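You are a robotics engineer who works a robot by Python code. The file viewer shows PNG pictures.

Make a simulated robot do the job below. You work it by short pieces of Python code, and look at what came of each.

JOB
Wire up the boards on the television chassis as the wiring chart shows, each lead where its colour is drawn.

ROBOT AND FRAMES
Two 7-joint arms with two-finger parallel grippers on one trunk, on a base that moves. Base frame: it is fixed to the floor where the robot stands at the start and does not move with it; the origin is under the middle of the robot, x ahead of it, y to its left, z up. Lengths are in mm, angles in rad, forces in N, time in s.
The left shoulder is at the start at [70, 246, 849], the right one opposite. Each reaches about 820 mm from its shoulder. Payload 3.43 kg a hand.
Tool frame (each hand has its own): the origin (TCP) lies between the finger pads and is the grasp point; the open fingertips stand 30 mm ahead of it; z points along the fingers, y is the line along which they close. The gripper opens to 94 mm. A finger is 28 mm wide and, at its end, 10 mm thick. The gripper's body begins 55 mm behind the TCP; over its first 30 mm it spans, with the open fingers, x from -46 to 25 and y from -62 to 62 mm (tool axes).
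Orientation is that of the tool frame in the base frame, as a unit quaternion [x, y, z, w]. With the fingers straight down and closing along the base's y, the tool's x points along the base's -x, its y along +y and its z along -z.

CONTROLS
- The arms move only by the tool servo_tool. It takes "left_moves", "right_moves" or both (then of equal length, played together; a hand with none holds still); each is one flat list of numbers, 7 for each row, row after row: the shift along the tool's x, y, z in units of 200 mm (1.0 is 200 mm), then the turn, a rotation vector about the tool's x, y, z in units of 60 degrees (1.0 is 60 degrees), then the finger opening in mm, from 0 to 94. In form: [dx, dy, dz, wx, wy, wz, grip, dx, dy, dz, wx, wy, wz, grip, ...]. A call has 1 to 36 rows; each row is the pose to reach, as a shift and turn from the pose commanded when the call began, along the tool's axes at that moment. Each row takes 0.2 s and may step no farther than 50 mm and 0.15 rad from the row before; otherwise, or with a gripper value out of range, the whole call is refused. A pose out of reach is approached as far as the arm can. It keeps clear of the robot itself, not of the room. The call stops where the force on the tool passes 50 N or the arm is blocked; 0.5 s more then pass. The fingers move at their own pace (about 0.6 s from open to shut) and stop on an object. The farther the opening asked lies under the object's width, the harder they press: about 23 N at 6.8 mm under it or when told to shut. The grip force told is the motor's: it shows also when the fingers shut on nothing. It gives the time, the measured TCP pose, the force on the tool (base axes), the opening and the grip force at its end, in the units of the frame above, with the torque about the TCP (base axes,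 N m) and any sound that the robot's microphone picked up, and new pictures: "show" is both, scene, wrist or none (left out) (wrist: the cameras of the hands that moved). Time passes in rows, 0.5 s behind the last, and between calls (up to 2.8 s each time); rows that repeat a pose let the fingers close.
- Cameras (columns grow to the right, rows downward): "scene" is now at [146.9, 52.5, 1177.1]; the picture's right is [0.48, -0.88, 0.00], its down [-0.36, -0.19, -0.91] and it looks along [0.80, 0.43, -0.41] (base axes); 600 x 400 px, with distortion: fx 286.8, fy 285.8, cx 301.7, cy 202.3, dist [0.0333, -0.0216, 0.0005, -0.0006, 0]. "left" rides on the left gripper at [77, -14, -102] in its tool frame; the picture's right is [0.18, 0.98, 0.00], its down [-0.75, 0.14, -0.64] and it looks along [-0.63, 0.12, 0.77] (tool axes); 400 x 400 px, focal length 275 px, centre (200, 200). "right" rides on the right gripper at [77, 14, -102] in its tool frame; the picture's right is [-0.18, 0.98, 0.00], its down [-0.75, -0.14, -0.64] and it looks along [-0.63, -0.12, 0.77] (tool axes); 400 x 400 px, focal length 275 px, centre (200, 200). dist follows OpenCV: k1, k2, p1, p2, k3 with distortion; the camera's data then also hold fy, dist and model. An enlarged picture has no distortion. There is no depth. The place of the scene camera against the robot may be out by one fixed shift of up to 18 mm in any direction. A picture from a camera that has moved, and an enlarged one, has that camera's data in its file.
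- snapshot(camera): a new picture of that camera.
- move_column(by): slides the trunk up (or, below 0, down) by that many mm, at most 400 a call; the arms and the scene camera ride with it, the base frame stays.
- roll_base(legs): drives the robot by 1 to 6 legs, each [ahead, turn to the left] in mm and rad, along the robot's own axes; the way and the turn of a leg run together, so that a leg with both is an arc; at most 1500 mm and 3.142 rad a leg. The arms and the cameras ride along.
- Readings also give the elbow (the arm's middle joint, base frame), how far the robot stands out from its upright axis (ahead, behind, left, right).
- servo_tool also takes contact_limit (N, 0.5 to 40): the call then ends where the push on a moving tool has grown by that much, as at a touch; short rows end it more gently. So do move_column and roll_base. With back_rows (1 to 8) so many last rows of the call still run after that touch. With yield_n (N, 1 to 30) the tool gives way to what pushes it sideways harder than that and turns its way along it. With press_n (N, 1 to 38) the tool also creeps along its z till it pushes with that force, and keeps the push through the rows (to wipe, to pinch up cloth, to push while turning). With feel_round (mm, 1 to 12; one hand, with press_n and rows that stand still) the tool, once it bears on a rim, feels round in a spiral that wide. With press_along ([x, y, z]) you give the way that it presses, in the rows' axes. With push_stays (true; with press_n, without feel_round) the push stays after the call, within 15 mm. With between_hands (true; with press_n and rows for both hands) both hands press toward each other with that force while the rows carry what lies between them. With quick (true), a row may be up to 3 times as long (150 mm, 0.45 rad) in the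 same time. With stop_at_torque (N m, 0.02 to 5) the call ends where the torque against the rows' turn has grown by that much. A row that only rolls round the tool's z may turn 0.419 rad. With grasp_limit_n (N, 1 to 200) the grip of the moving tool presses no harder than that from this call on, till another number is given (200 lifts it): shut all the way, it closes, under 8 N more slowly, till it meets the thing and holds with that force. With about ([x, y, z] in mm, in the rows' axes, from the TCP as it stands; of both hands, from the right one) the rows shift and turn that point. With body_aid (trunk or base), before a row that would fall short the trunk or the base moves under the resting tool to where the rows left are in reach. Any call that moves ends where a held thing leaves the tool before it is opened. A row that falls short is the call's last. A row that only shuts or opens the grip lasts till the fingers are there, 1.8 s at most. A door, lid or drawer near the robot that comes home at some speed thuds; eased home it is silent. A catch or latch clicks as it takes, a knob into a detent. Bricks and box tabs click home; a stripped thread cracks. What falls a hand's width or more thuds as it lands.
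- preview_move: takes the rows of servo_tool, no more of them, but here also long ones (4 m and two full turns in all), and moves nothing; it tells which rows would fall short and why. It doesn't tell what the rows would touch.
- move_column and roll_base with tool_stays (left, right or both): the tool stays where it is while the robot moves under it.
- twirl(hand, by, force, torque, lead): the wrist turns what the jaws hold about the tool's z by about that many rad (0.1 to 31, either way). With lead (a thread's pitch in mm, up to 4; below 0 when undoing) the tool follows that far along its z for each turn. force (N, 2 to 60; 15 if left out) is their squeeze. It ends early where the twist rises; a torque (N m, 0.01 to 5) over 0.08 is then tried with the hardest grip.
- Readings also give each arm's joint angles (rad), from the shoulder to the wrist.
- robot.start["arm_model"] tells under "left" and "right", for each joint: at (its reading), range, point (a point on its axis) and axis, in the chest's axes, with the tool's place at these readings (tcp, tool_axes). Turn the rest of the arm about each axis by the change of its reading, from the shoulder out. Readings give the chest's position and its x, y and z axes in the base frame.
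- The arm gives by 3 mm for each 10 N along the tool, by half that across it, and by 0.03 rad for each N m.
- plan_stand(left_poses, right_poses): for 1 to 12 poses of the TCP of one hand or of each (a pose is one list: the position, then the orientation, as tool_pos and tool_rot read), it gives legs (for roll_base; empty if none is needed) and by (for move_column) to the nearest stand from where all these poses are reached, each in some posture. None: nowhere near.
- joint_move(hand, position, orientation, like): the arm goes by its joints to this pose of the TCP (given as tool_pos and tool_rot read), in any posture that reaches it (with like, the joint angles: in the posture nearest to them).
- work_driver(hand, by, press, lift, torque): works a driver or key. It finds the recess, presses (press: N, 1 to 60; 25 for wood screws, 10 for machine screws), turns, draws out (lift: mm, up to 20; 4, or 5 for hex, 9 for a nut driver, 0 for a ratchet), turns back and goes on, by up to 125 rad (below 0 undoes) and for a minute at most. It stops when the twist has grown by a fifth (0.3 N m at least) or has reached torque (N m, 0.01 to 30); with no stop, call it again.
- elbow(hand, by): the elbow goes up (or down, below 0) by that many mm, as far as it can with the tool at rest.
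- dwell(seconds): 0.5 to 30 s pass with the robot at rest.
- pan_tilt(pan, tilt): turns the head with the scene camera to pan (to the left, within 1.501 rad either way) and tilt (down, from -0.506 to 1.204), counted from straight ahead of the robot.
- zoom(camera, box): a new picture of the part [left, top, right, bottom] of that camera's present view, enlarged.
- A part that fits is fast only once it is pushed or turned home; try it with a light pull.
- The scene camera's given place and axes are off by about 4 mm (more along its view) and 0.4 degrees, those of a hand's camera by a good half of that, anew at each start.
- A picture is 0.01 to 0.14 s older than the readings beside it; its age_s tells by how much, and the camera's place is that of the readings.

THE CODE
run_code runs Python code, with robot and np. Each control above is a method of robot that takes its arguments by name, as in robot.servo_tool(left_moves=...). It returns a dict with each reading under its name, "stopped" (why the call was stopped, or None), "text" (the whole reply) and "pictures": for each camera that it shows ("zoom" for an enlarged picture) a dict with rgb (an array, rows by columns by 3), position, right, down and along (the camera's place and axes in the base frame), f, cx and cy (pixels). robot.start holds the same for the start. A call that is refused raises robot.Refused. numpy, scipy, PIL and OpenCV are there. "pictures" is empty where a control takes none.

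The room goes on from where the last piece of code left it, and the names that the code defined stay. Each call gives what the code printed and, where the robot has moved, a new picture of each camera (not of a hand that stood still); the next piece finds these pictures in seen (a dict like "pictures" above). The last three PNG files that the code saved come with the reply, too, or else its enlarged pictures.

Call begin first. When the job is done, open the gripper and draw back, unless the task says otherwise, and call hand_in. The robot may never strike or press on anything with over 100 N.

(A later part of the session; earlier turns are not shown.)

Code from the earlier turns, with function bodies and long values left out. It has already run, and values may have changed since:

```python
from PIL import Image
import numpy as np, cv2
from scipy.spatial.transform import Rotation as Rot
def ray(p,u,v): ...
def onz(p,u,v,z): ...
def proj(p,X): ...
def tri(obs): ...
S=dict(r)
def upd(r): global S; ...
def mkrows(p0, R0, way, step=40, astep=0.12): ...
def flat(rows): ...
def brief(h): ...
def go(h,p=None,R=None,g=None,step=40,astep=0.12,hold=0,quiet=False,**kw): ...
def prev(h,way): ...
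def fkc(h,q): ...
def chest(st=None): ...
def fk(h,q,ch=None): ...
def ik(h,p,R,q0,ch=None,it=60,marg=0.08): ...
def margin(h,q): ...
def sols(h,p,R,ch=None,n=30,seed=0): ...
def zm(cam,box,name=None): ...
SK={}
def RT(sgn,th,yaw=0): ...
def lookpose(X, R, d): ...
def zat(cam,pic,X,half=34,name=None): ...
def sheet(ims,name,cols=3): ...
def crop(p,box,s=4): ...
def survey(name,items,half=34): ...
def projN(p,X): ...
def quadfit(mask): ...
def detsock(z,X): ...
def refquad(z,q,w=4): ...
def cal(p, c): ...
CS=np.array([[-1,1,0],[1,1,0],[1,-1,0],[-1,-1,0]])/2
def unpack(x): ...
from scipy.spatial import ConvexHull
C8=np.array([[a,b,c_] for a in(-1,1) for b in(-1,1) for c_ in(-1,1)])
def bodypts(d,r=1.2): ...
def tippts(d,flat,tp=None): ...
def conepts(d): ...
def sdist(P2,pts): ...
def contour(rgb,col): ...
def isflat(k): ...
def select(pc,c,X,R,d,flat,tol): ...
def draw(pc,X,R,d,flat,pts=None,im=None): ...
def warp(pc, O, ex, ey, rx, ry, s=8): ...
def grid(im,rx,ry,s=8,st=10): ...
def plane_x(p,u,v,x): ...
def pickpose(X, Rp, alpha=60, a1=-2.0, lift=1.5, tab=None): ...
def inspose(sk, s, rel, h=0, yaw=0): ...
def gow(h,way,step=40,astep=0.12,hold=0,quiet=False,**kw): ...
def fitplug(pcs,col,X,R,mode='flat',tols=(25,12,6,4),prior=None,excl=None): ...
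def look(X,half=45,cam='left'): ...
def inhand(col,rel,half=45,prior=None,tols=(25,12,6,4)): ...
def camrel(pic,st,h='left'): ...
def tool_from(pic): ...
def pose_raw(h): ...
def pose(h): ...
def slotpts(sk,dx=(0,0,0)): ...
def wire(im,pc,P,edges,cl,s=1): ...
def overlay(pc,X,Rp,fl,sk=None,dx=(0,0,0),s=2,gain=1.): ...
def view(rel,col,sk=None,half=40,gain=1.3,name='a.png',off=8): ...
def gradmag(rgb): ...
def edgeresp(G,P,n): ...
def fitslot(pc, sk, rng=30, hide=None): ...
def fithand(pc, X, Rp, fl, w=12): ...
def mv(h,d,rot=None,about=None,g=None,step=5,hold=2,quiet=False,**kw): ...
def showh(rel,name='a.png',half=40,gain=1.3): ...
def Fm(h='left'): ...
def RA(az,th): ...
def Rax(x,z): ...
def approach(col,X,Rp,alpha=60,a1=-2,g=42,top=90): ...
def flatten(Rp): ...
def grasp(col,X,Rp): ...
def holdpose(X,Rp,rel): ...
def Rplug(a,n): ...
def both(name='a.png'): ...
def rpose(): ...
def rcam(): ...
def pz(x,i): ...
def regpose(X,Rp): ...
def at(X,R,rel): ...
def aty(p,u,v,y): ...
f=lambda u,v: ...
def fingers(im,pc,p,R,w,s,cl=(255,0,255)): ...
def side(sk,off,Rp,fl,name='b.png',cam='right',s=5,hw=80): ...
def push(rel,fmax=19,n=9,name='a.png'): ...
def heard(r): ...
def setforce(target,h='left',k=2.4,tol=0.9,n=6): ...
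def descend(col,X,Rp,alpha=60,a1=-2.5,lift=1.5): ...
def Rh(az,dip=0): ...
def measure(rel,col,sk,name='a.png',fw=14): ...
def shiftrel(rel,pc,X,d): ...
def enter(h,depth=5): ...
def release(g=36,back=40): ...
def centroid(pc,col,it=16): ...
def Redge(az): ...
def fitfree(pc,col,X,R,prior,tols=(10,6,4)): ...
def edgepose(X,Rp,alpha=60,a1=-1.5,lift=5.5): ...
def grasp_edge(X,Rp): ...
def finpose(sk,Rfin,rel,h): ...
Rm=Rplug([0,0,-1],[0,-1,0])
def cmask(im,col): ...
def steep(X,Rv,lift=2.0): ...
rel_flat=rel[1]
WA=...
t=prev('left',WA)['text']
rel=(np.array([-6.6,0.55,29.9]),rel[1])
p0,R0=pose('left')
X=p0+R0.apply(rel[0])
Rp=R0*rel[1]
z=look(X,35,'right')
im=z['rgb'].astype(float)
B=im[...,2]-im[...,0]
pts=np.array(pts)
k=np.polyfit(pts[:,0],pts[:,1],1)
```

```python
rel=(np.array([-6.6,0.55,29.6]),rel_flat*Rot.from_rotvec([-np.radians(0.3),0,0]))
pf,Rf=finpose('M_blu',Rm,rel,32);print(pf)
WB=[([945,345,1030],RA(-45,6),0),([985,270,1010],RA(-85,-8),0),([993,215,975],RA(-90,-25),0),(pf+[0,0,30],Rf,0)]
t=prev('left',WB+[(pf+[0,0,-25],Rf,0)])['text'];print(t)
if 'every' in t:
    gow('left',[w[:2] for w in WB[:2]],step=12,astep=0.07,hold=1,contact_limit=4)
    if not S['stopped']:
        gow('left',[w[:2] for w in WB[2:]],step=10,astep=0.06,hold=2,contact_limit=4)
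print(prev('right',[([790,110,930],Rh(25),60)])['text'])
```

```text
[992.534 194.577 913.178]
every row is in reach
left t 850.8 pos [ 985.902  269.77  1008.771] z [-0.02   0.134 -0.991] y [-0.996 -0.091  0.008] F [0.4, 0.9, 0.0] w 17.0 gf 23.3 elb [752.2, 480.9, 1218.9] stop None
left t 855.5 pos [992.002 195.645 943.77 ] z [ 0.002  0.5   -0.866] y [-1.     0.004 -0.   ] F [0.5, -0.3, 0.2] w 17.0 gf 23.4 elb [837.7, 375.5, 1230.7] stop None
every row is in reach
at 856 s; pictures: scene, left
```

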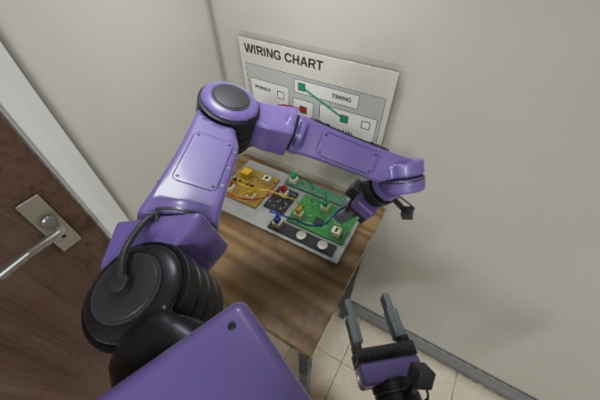

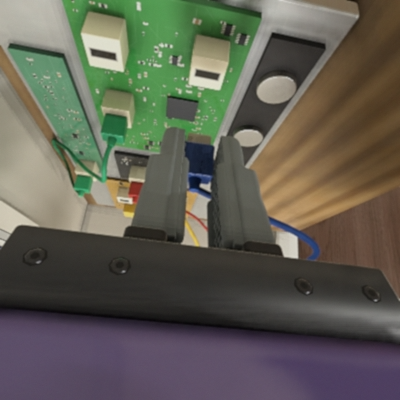

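```python
gow('right',[([790,110,930],Rh(25))],step=15,hold=2,contact_limit=8)
gow('left',[(pf,Rf)],step=6,hold=3,contact_limit=5)
off,pc,X,Rp=measure(rel,'blu','M_blu')
z=side('M_blu',off,Rp,True,name='b.png',s=4,hw=100)
print(z['position'],z['f'],z['right'],z['down'])
```

```text
right t 858.8 pos [790.8 109.  927.6] z [0.908 0.42  0.003] y [ 0.42  -0.908 -0.002] F [-1.8, 0.4, -0.1] w 60.3 gf 0.0 elb [564.2, -294.9, 987.2] stop None
left t 860.8 pos [991.473 194.197 913.286] z [ 0.004  0.499 -0.867] y [-1.     0.006 -0.001] F [0.4, 0.8, 0.6] w 17.0 gf 23.0 elb [846.8, 369.2, 1218.4] stop None
slot dx [-0.514 -1.352 -0.745] rms 0.19 tip-slot [-0.364  1.119 12.771] los [-0.074  0.829 -0.554] axis [ 0.001  0.003 -1.   ] width [-1.     0.006 -0.001]
[ 704.7   53.5 1004.4] 1664.7 [ 0.414 -0.891 -0.186] [-0.641 -0.14  -0.755]
at 861 s; pictures: scene, right, left, a.png, b.png
```

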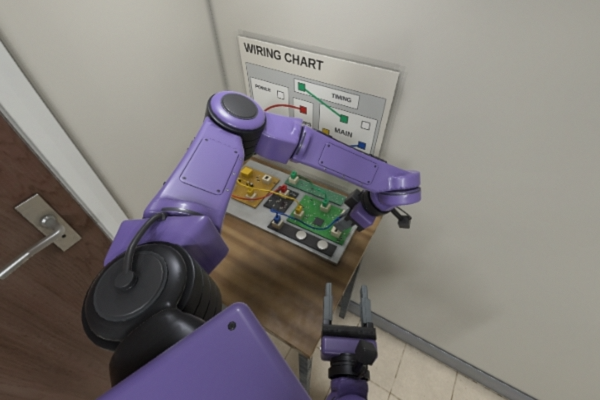

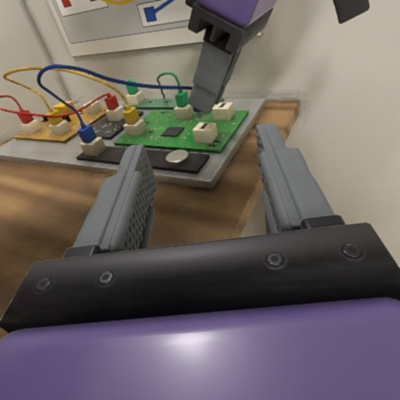

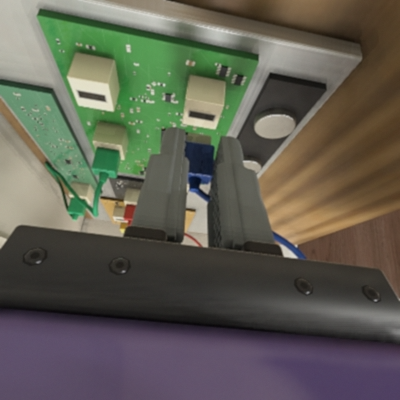

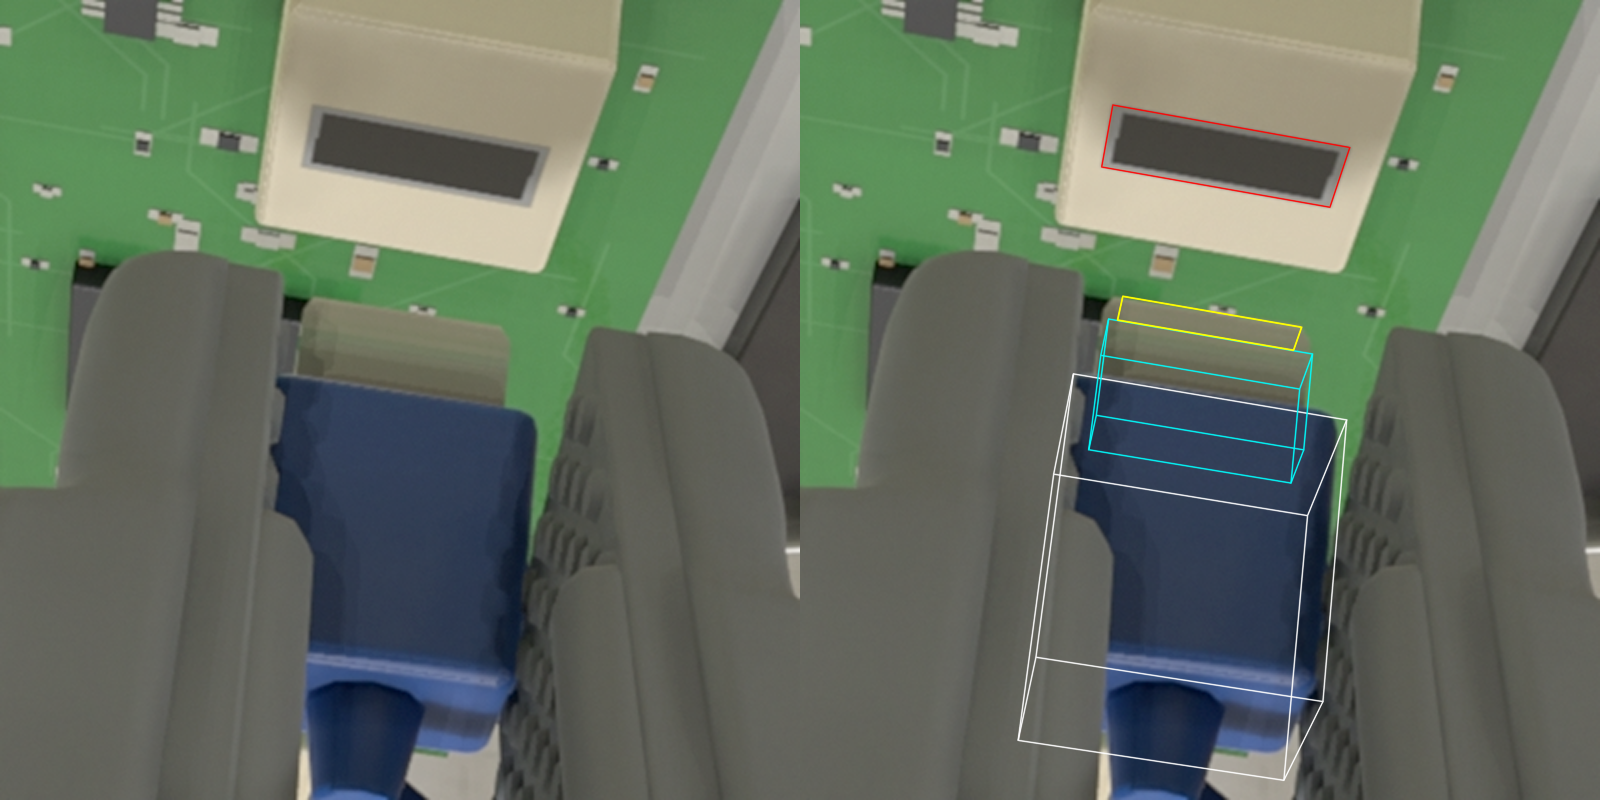

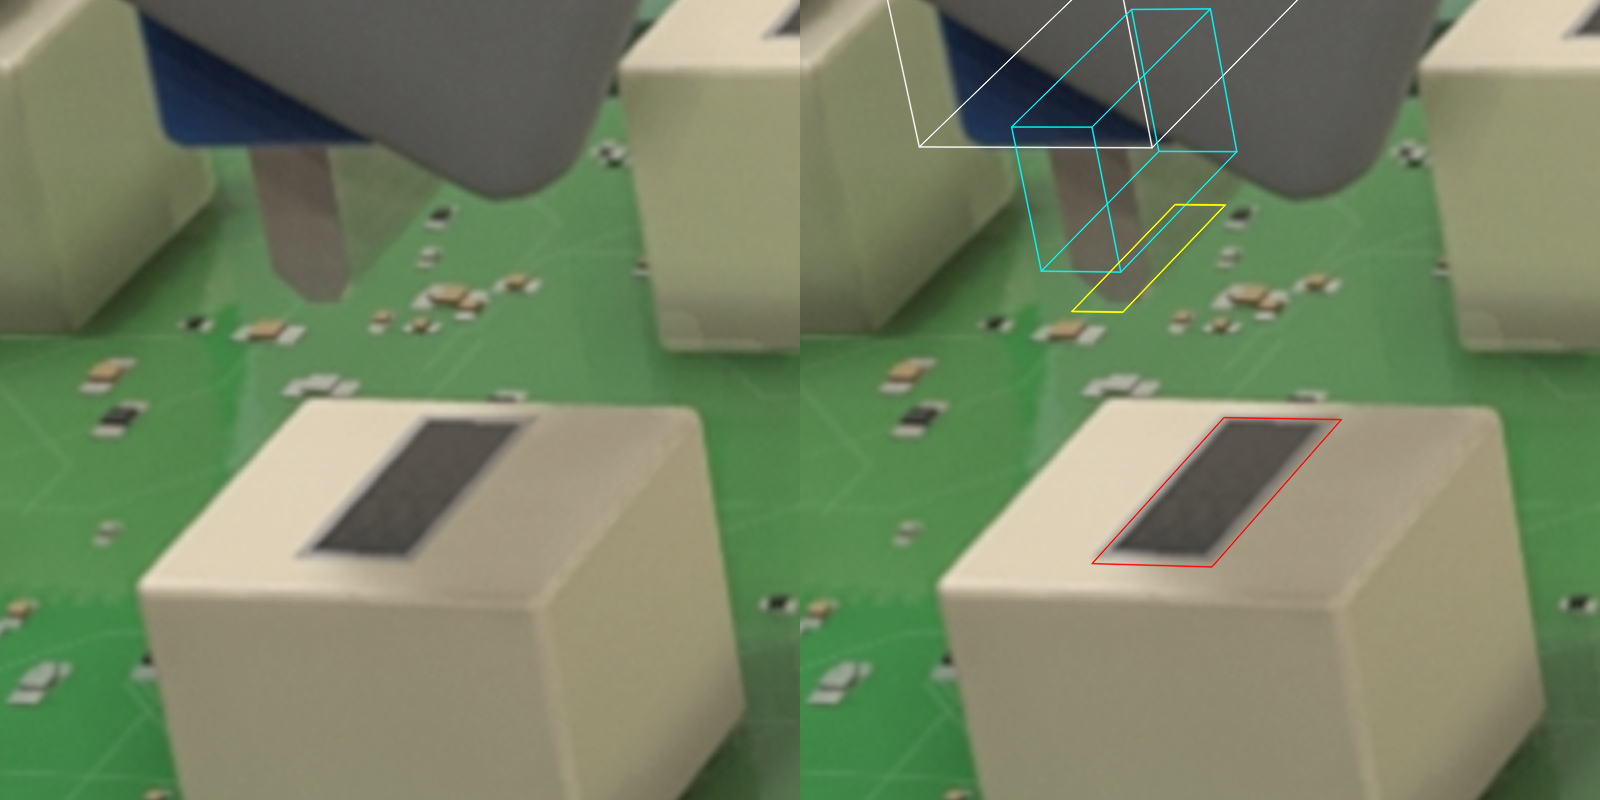

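```python
mv('left',[0.0,0.3,-9],step=2,hold=3,contact_limit=4)
off,pc,X,Rp=measure(rel,'blu','M_blu')
z=side('M_blu',np.array([0,0,4.2]),Rp,True,name='b.png',s=4,hw=100)
```

```text
left t 862.6 pos [993.415 195.609 903.729] z [ 0.004  0.499 -0.867] y [-1.     0.005 -0.001] F [-0.7, 0.7, 0.7] w 17.0 gf 22.9 elb [844.5, 366.3, 1210.3] stop None
    left_mean force: [0.11, 0.08, -0.37]
    right_mean force: [0.0, 0.36, 0.06]
slot dx [ 0.163 -1.042 -0.994] rms 0.21 tip-slot [0.887 2.235 3.471] los [-0.075  0.83  -0.553] axis [ 0.001  0.004 -1.   ] width [-1.     0.005 -0.001]
at 863 s; pictures: scene, left, a.png, b.png
```

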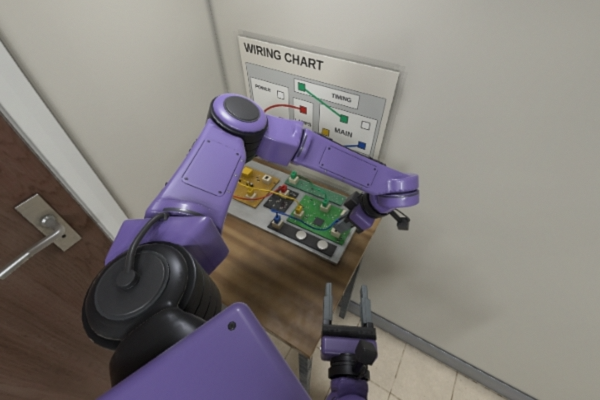

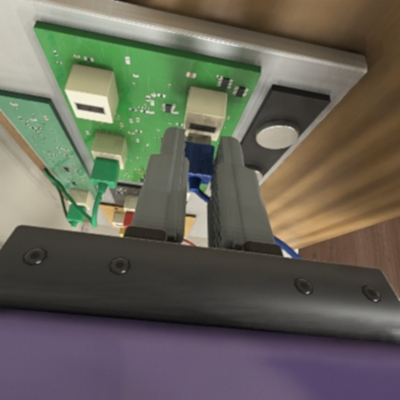

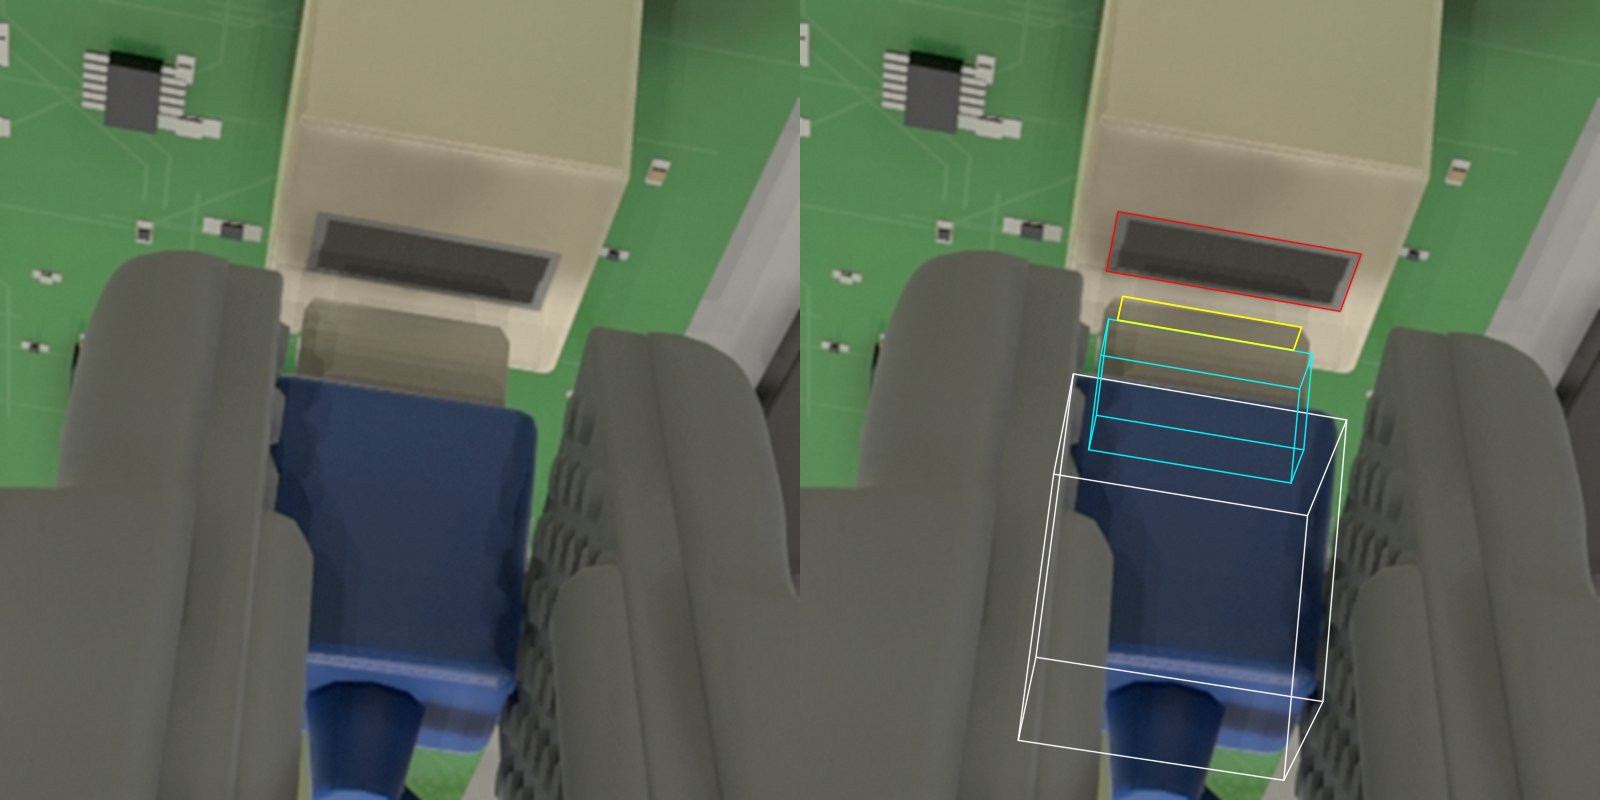

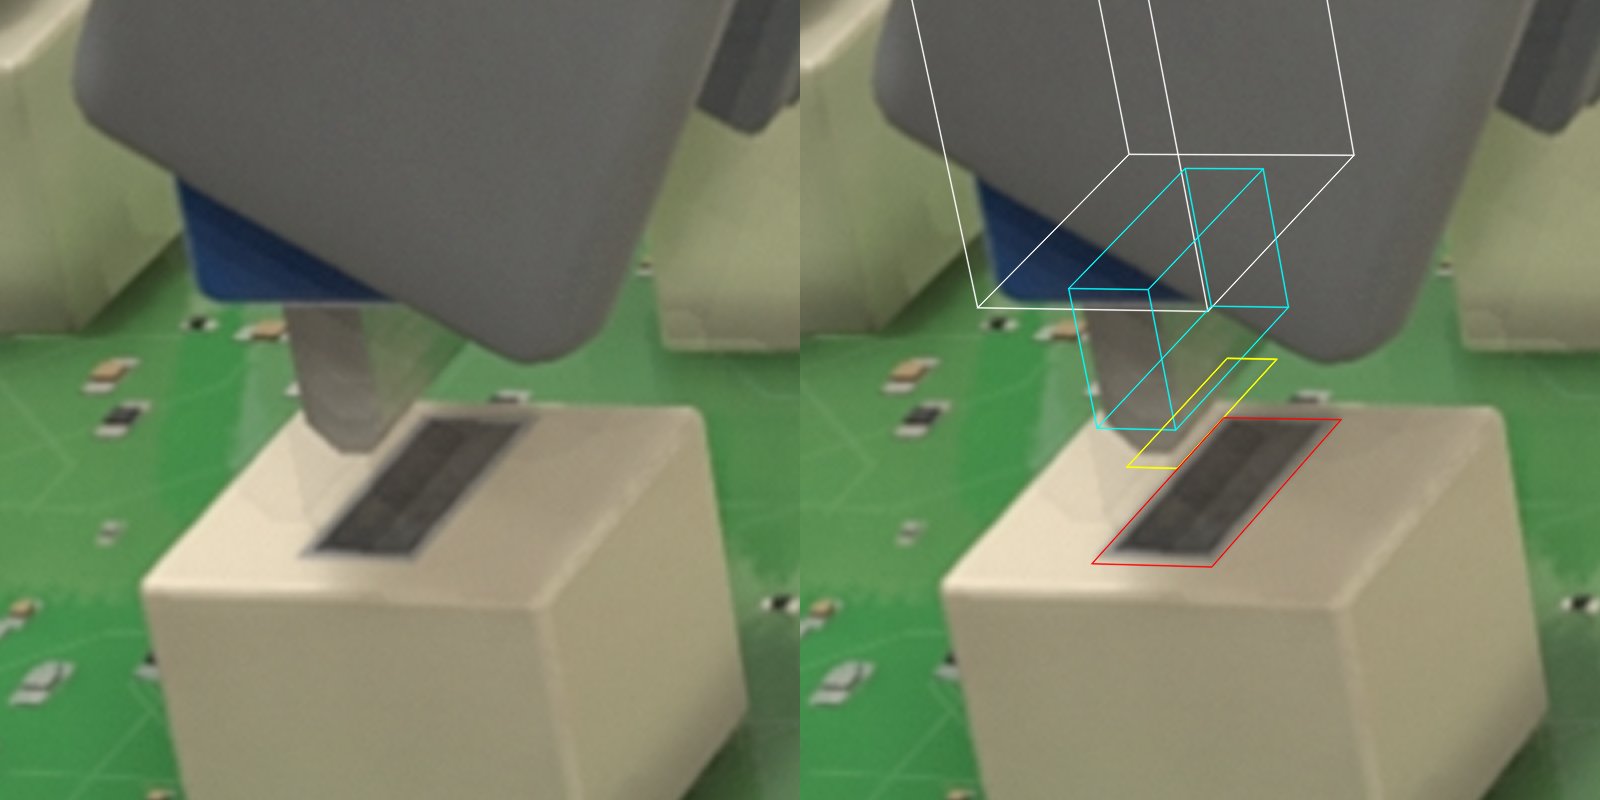

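```python
mv('left',[-1.1,-0.3,-2],step=0.7,hold=3,contact_limit=4)
off,pc,X,Rp=measure(rel,'blu','M_blu')
z=side('M_blu',np.array([0,0,2.2]),Rp,True,name='b.png',s=4,hw=100)
```

```text
left t 864.2 pos [991.422 193.5   903.359] z [ 0.003  0.499 -0.866] y [-1.     0.004 -0.002] F [-0.1, -0.2, -0.6] w 17.0 gf 22.4 elb [845.4, 366.9, 1209.1] stop None
    left_mean force: [-0.03, 0.33, -0.06]
    right_mean force: [0.19, 0.3, 0.02]
slot dx [-0.685 -1.992 -0.299] rms 0.28 tip-slot [-0.283  1.087  2.412] los [-0.076  0.83  -0.553] axis [ 0.002  0.004 -1.   ] width [-1.     0.004 -0.002]
at 864 s; pictures: scene, a.png, b.png
```

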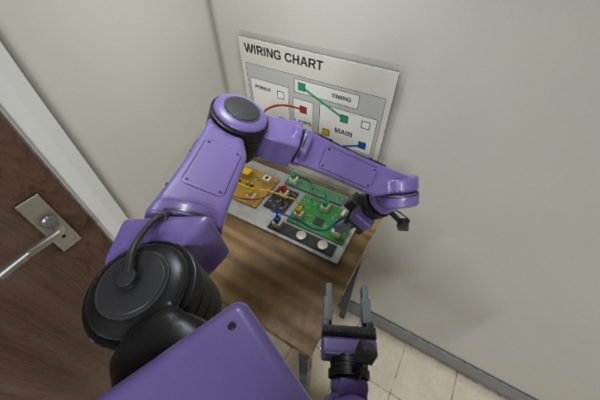

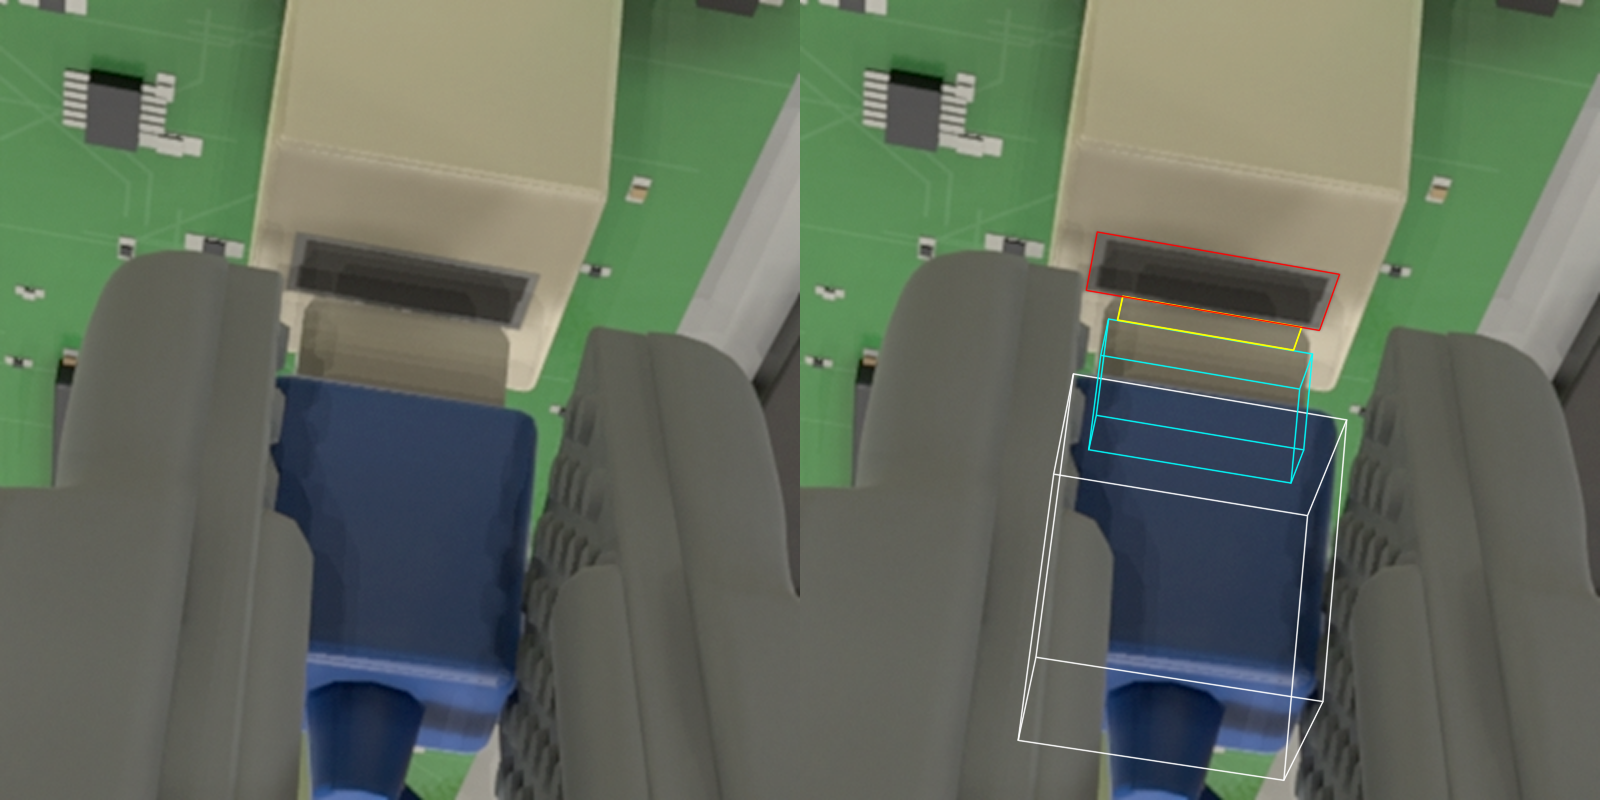

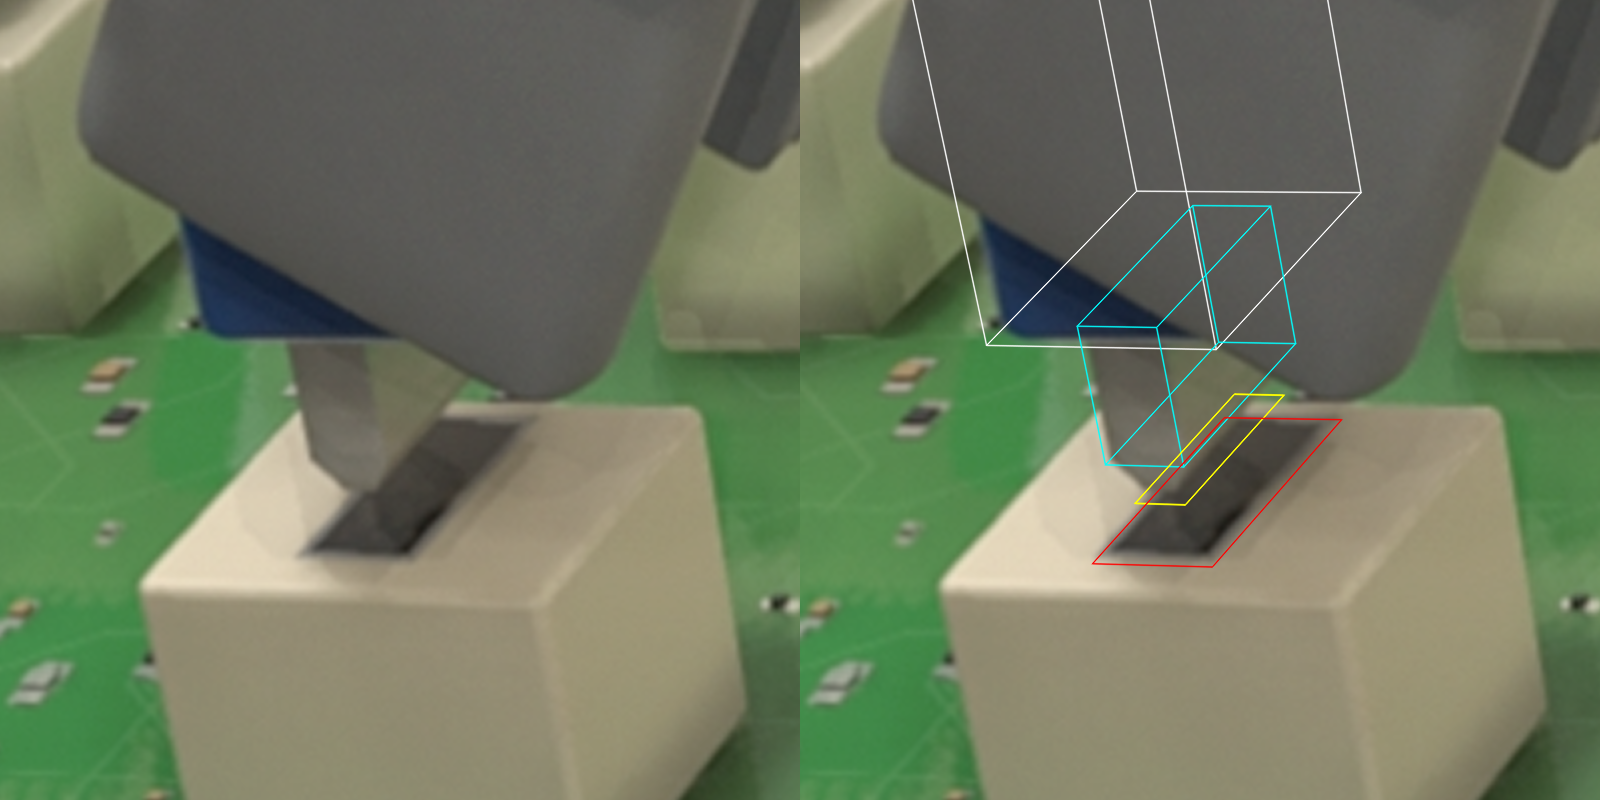

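```python
d=enter(2.7,5.0)
if d>2: push(rel,n=10,fmax=17)
else: off,pc,X,Rp=measure(rel,'blu','M_blu')
z=look(SK['M_blu']+[0,0,8],33,'right');Image.fromarray(z['rgb']).resize((800,800)).save('b.png')
```

```text
left t 867.2 pos [991.913 194.024 896.718] z [ 0.003  0.5   -0.866] y [-1.     0.004 -0.001] F [0.2, 0.6, -0.1] w 17.0 gf 22.3 elb [845.8, 365.3, 1206.9] stop stopped in row 12 (left hand): the force on the tool changed by as much as was asked; the commanded pose now lies on the row's line, as far along as the tool got
went 6.6 of 7.7 []
[990.946 193.736 895.659] [-0.44  1.06  5.43] [0.13, -0.02, 0.01] 17.0 None []
[990.842 194.617 894.981] [0.33 1.96 8.39] [0.3, -0.01, -0.01] 17.0 None []
[990.684 192.496 893.   ] [-0.05  2.62 11.1 ] [0.32, 0.0, 0.0] 17.0 None []
[991.635 194.38  891.148] [-0.01  2.26  8.64] [0.31, 0.02, 0.0] 17.0 None ['heard: snap']
[990.8   192.894 890.052] [-0.07  3.36 12.49] [0.39, 0.05, -0.03] 17.0 None []
[990.809 193.758 890.116] [ 0.24  4.17 17.61] [0.48, 0.02, -0.03] 17.0 None []
at 877 s; pictures: scene, right, left, a.png, b.png
```

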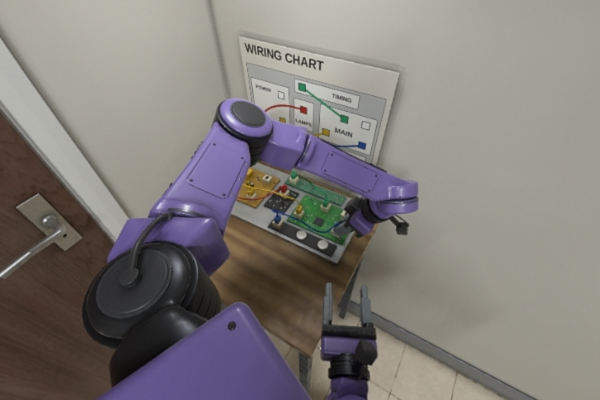

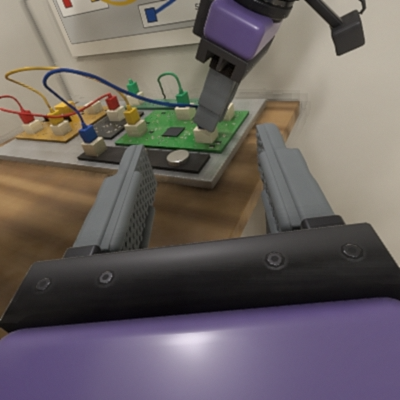

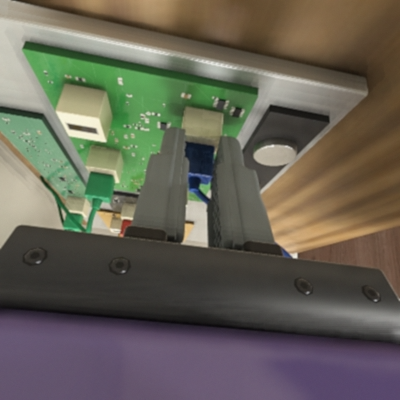

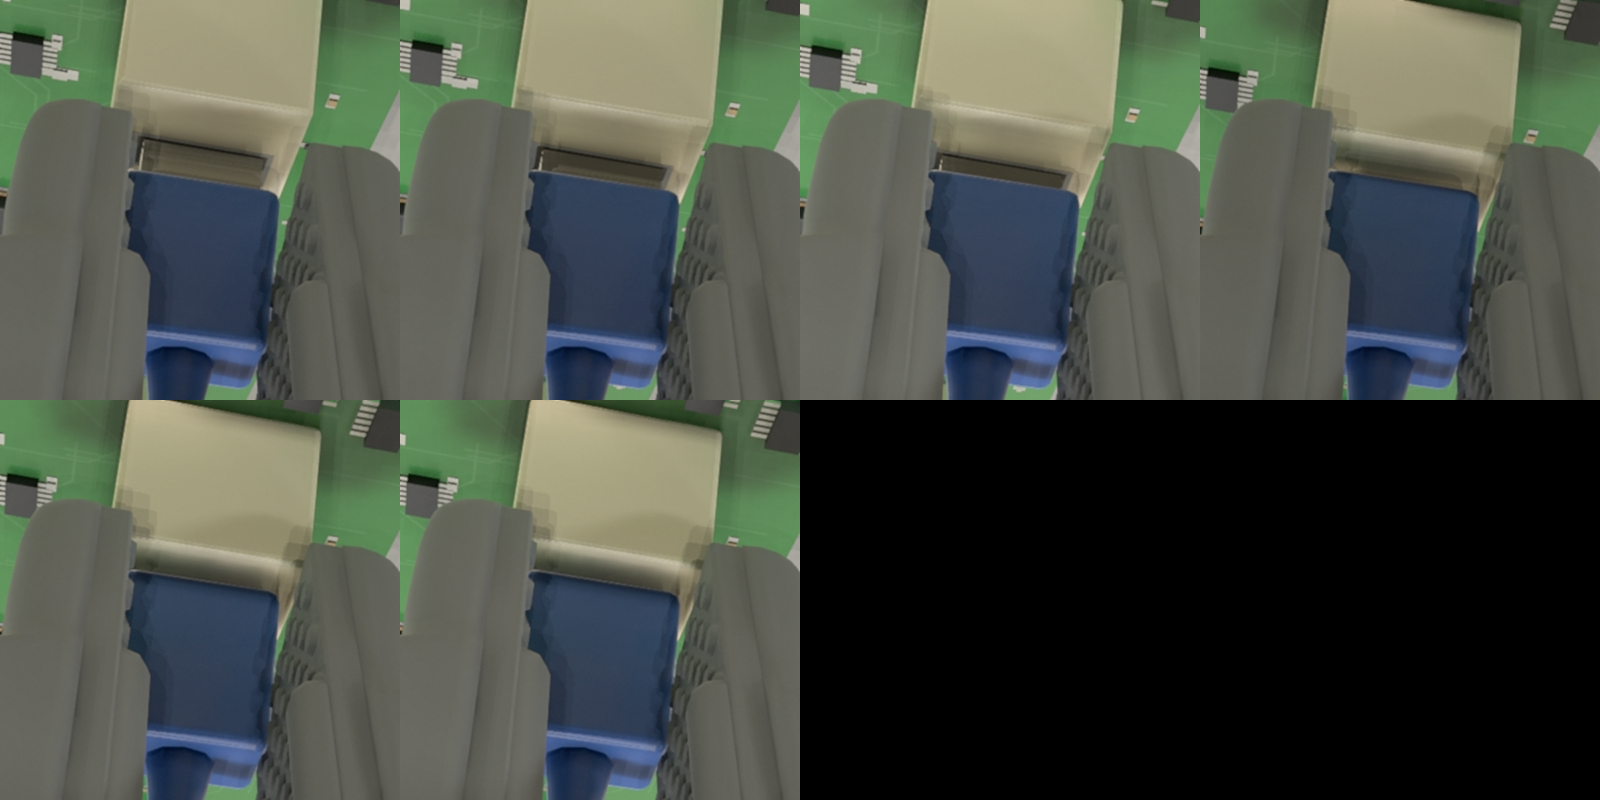

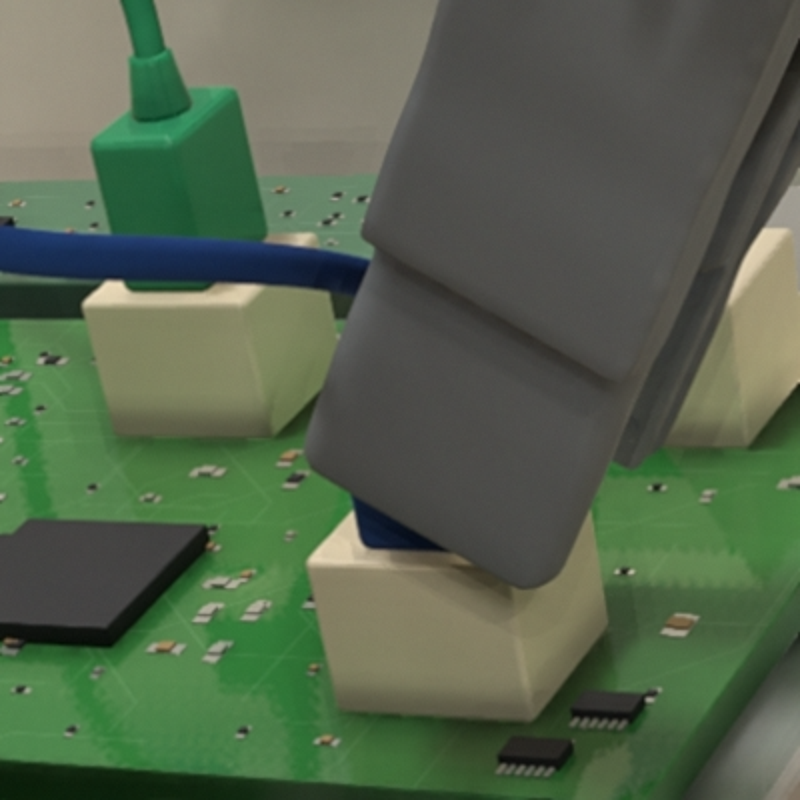

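```python
release(g=30,back=40)
mv('left',[0,-10,80],step=12,contact_limit=6)
ZZ={k:look(SK[k]+[0,0,5],28,'right') for k in ('M_blu','M_grn','M_yel','S_blu','L_red','T_grn','P_yel','P_red')}
sheet([cv2.resize(z['rgb'],(500,500),interpolation=cv2.INTER_CUBIC) for z in ZZ.values()],'a.png',4)
```

```text
F [0.06 1.99 5.4 ] []
  F [-0.37  0.48  0.49] []
  F [-0.71 -0.57 -2.9 ] []
pull [-0.71 -0.57 -2.9 ]
  F [1.57 0.82 0.34] []
  F [0.89 0.88 3.82] []
  F [0.08 0.61 0.82] []
left t 888.5 pos [991.365 175.137 929.879] z [-0.     0.5   -0.866] y [-1.    -0.005 -0.003] F [0.2, 0.5, -0.4] w 30.0 gf 0.0 elb [848.0, 355.6, 1224.4] stop None
left t 892.3 pos [ 992.641  163.944 1008.439] z [-0.     0.499 -0.867] y [-1.    -0.004 -0.002] F [-0.1, 0.0, 0.2] w 30.0 gf 0.0 elb [843.2, 354.8, 1265.4] stop None
    left_mean force: [-0.23, -0.16, 0.07]
    right_mean force: [-0.28, -0.17, 0.02]
at 892 s; pictures: scene, right, left, a.png
```

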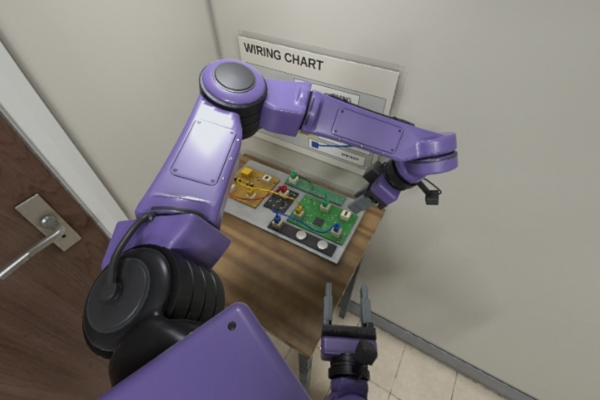

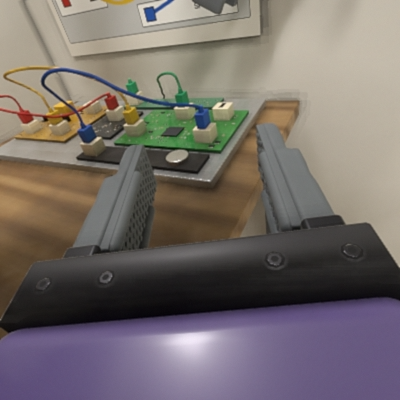

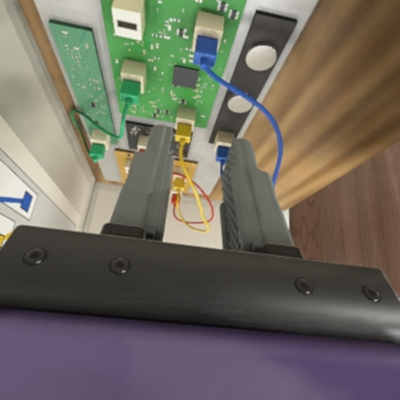

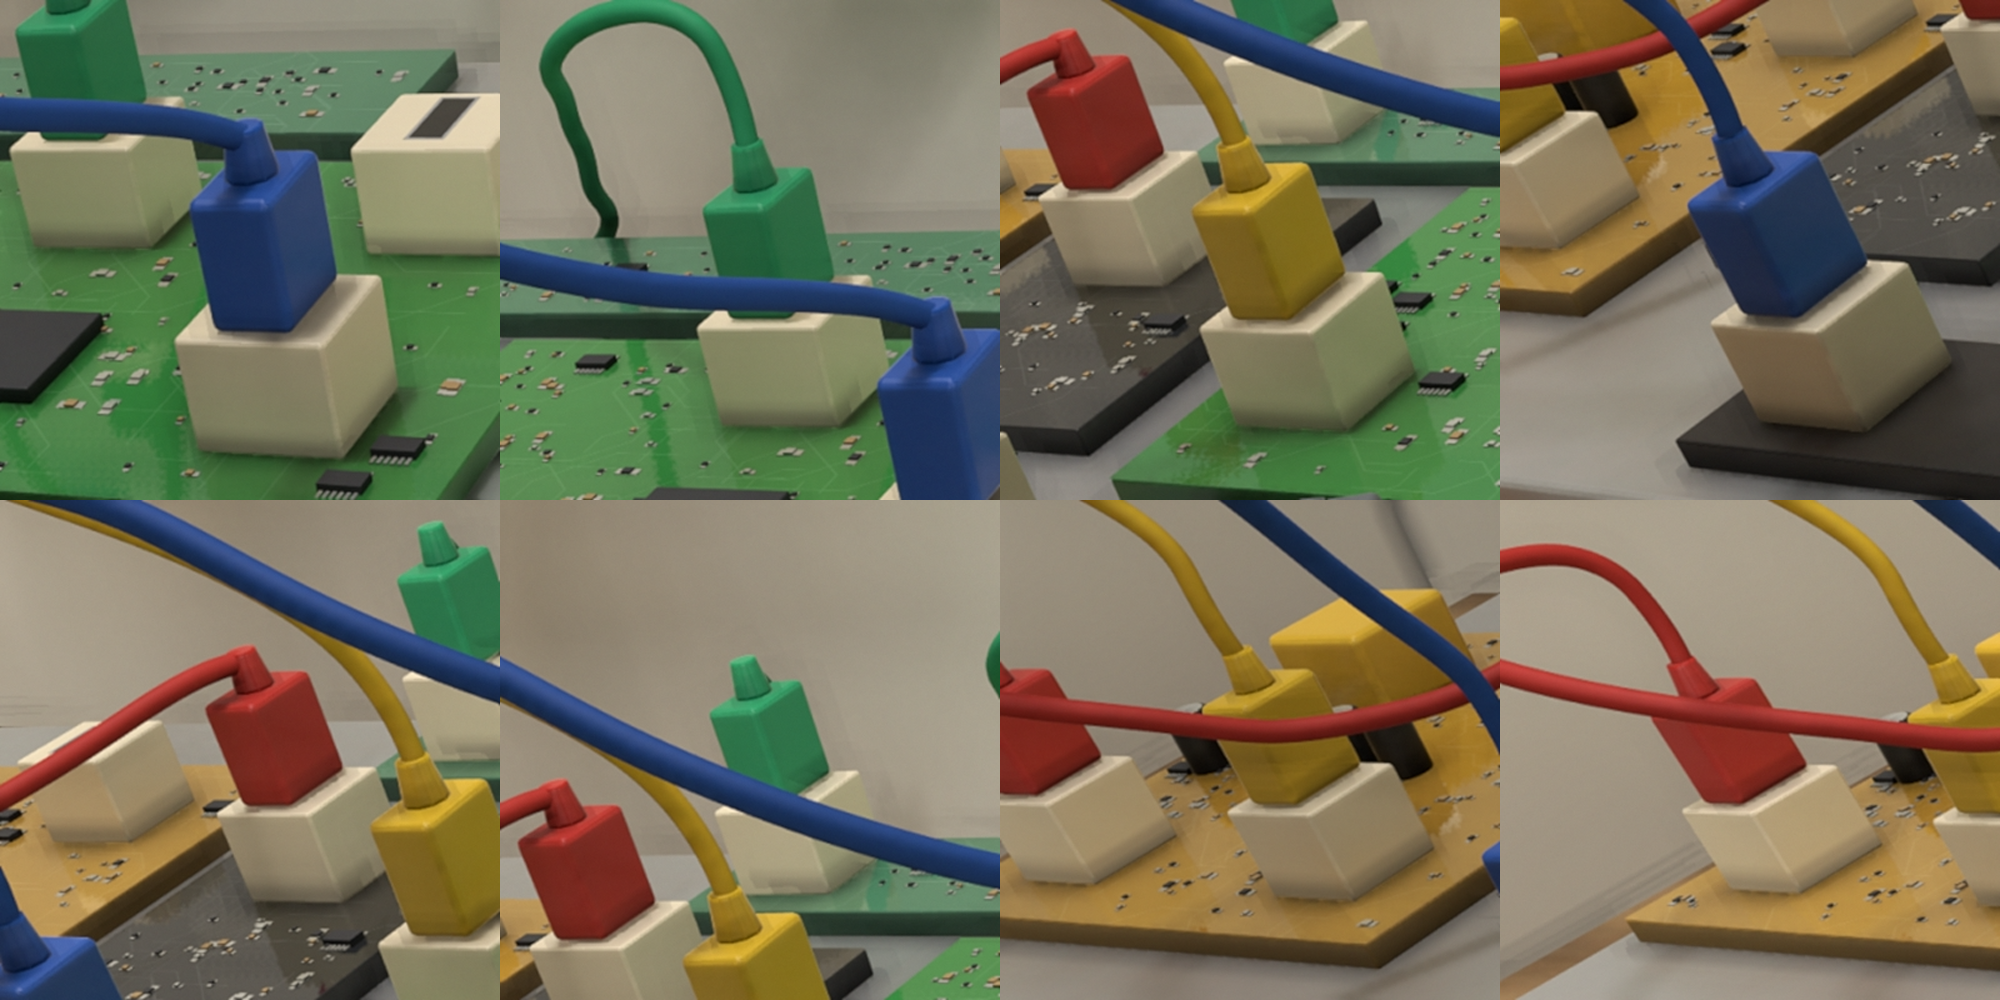

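```python
W=[([960,230,1090],RA(-90,-10),30),([800,440,1100],RA(-80,5),70)]
t=prev('left',W)['text'];print(t)
if 'every' in t:
    gow('left',[w[:2] for w in W],step=20,astep=0.08,hold=1)
    mv('left',[0,0,0],g=70,hold=3,quiet=True)
def boxedges(z,c,h,which):
    # visible silhouette of a box
    q=projN(z,C8*h+c);return q[ConvexHull(q).vertices]
def samp(polys):
    P=[];N=[]
    for q in polys:
        for i in range(len(q)):
            a,b=q[i],q[(i+1)%len(q)];d=b-a;n=np.array([-d[1],d[0]])/np.linalg.norm(d)
            for t in np.linspace(.2,.8,10): P.append(a+t*d);N.append(n)
    return np.array(P),np.array(N)
def seat(k):
    z=look(SK[k]+[0,0,3],28,'right');G=gradmag(z['rgb'])
    P,N=samp([boxedges(z,SK[k]+[0,0,-9],np.array([10.8,11.8,9]),0),projN(z,CS*[21.6,23.6,0]+SK[k])]);best=np.zeros(2)
    for rg,st in ((40,1.),(1.5,.2)):
        sh=best+np.array([[u,v] for u in np.arange(-rg,rg+.01,st) for v in np.arange(-rg,rg+.01,st)])
        Q=P[None]+sh[:,None];e=np.minimum(edgeresp(G,Q,np.broadcast_to(N,Q.shape)),0.08).mean(1);best=sh[e.argmax()]
    z=dict(z);z['cx']+=best[0];z['cy']+=best[1]
    dz=np.arange(-2,4,.1);E=[]
    for d in dz:
        P,N=samp([boxedges(z,SK[k]+[0,0,10+d],np.array([8.7,6.2,9.7]),0)]);E.append(np.minimum(edgeresp(G,P[None],N[None]),0.08).mean())
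    im=cv2.resize(z['rgb'],(500,500),interpolation=cv2.INTER_CUBIC).copy()
    for q in (boxedges(z,SK[k]+[0,0,10],np.array([8.7,6.2,9.7]),0),boxedges(z,SK[k]+[0,0,-9],np.array([10.8,11.8,9]),0)):
        cv2.polylines(im,[np.round((q+.5)*1.25*16-8).astype(np.int32)],True,(255,0,255),1,cv2.LINE_AA,4)
    return dz[np.argmax(E)],im
KS=('M_blu','M_grn','M_yel','S_blu','L_red','T_grn','P_yel','P_red')
for nm,pp,az in (('a.png',[790,200,925],22),('b.png',[770,330,925],15)):
    t=prev('right',[(pp,Rh(az),60)])['text']
    if 'every' not in t: print(t);continue
    gow('right',[(pp,Rh(az))],step=15,hold=3,contact_limit=5)
    o=[seat(k) for k in KS];print({k:round(float(x[0]),1) for k,x in zip(KS,o)});sheet([x[1] for x in o],nm,4)
```

```text
every row is in reach
left t 897.1 pos [ 799.184  440.641 1099.858] z [ 0.018 -0.088 -0.996] y [-0.986 -0.169 -0.003] F [0.1, 1.0, 0.4] w 30.0 gf 0.1 elb [501.8, 529.1, 1146.5] stop None
right t 902.7 pos [789.3 201.  924. ] z [ 0.926  0.377 -0.003] y [ 0.377 -0.926 -0.001] F [-0.7, 0.1, -0.2] w 60.3 gf 0.0 elb [565.0, -197.7, 973.7] stop None
{'M_blu': -0.6, 'M_grn': -1.2, 'M_yel': -0.2, 'S_blu': 0.0, 'L_red': -0.4, 'T_grn': 0.2, 'P_yel': 0.2, 'P_red': 0.3}
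right hand would fall short: row 1 (row 1: the arm would meet the robot's body; short by 120.0 mm and 0.122 rad; no clear posture reaches the last pose from here; with body_aid the robot looks for a place from which the rows are in reach)
at 903 s; pictures: scene, right, left, a.png
```

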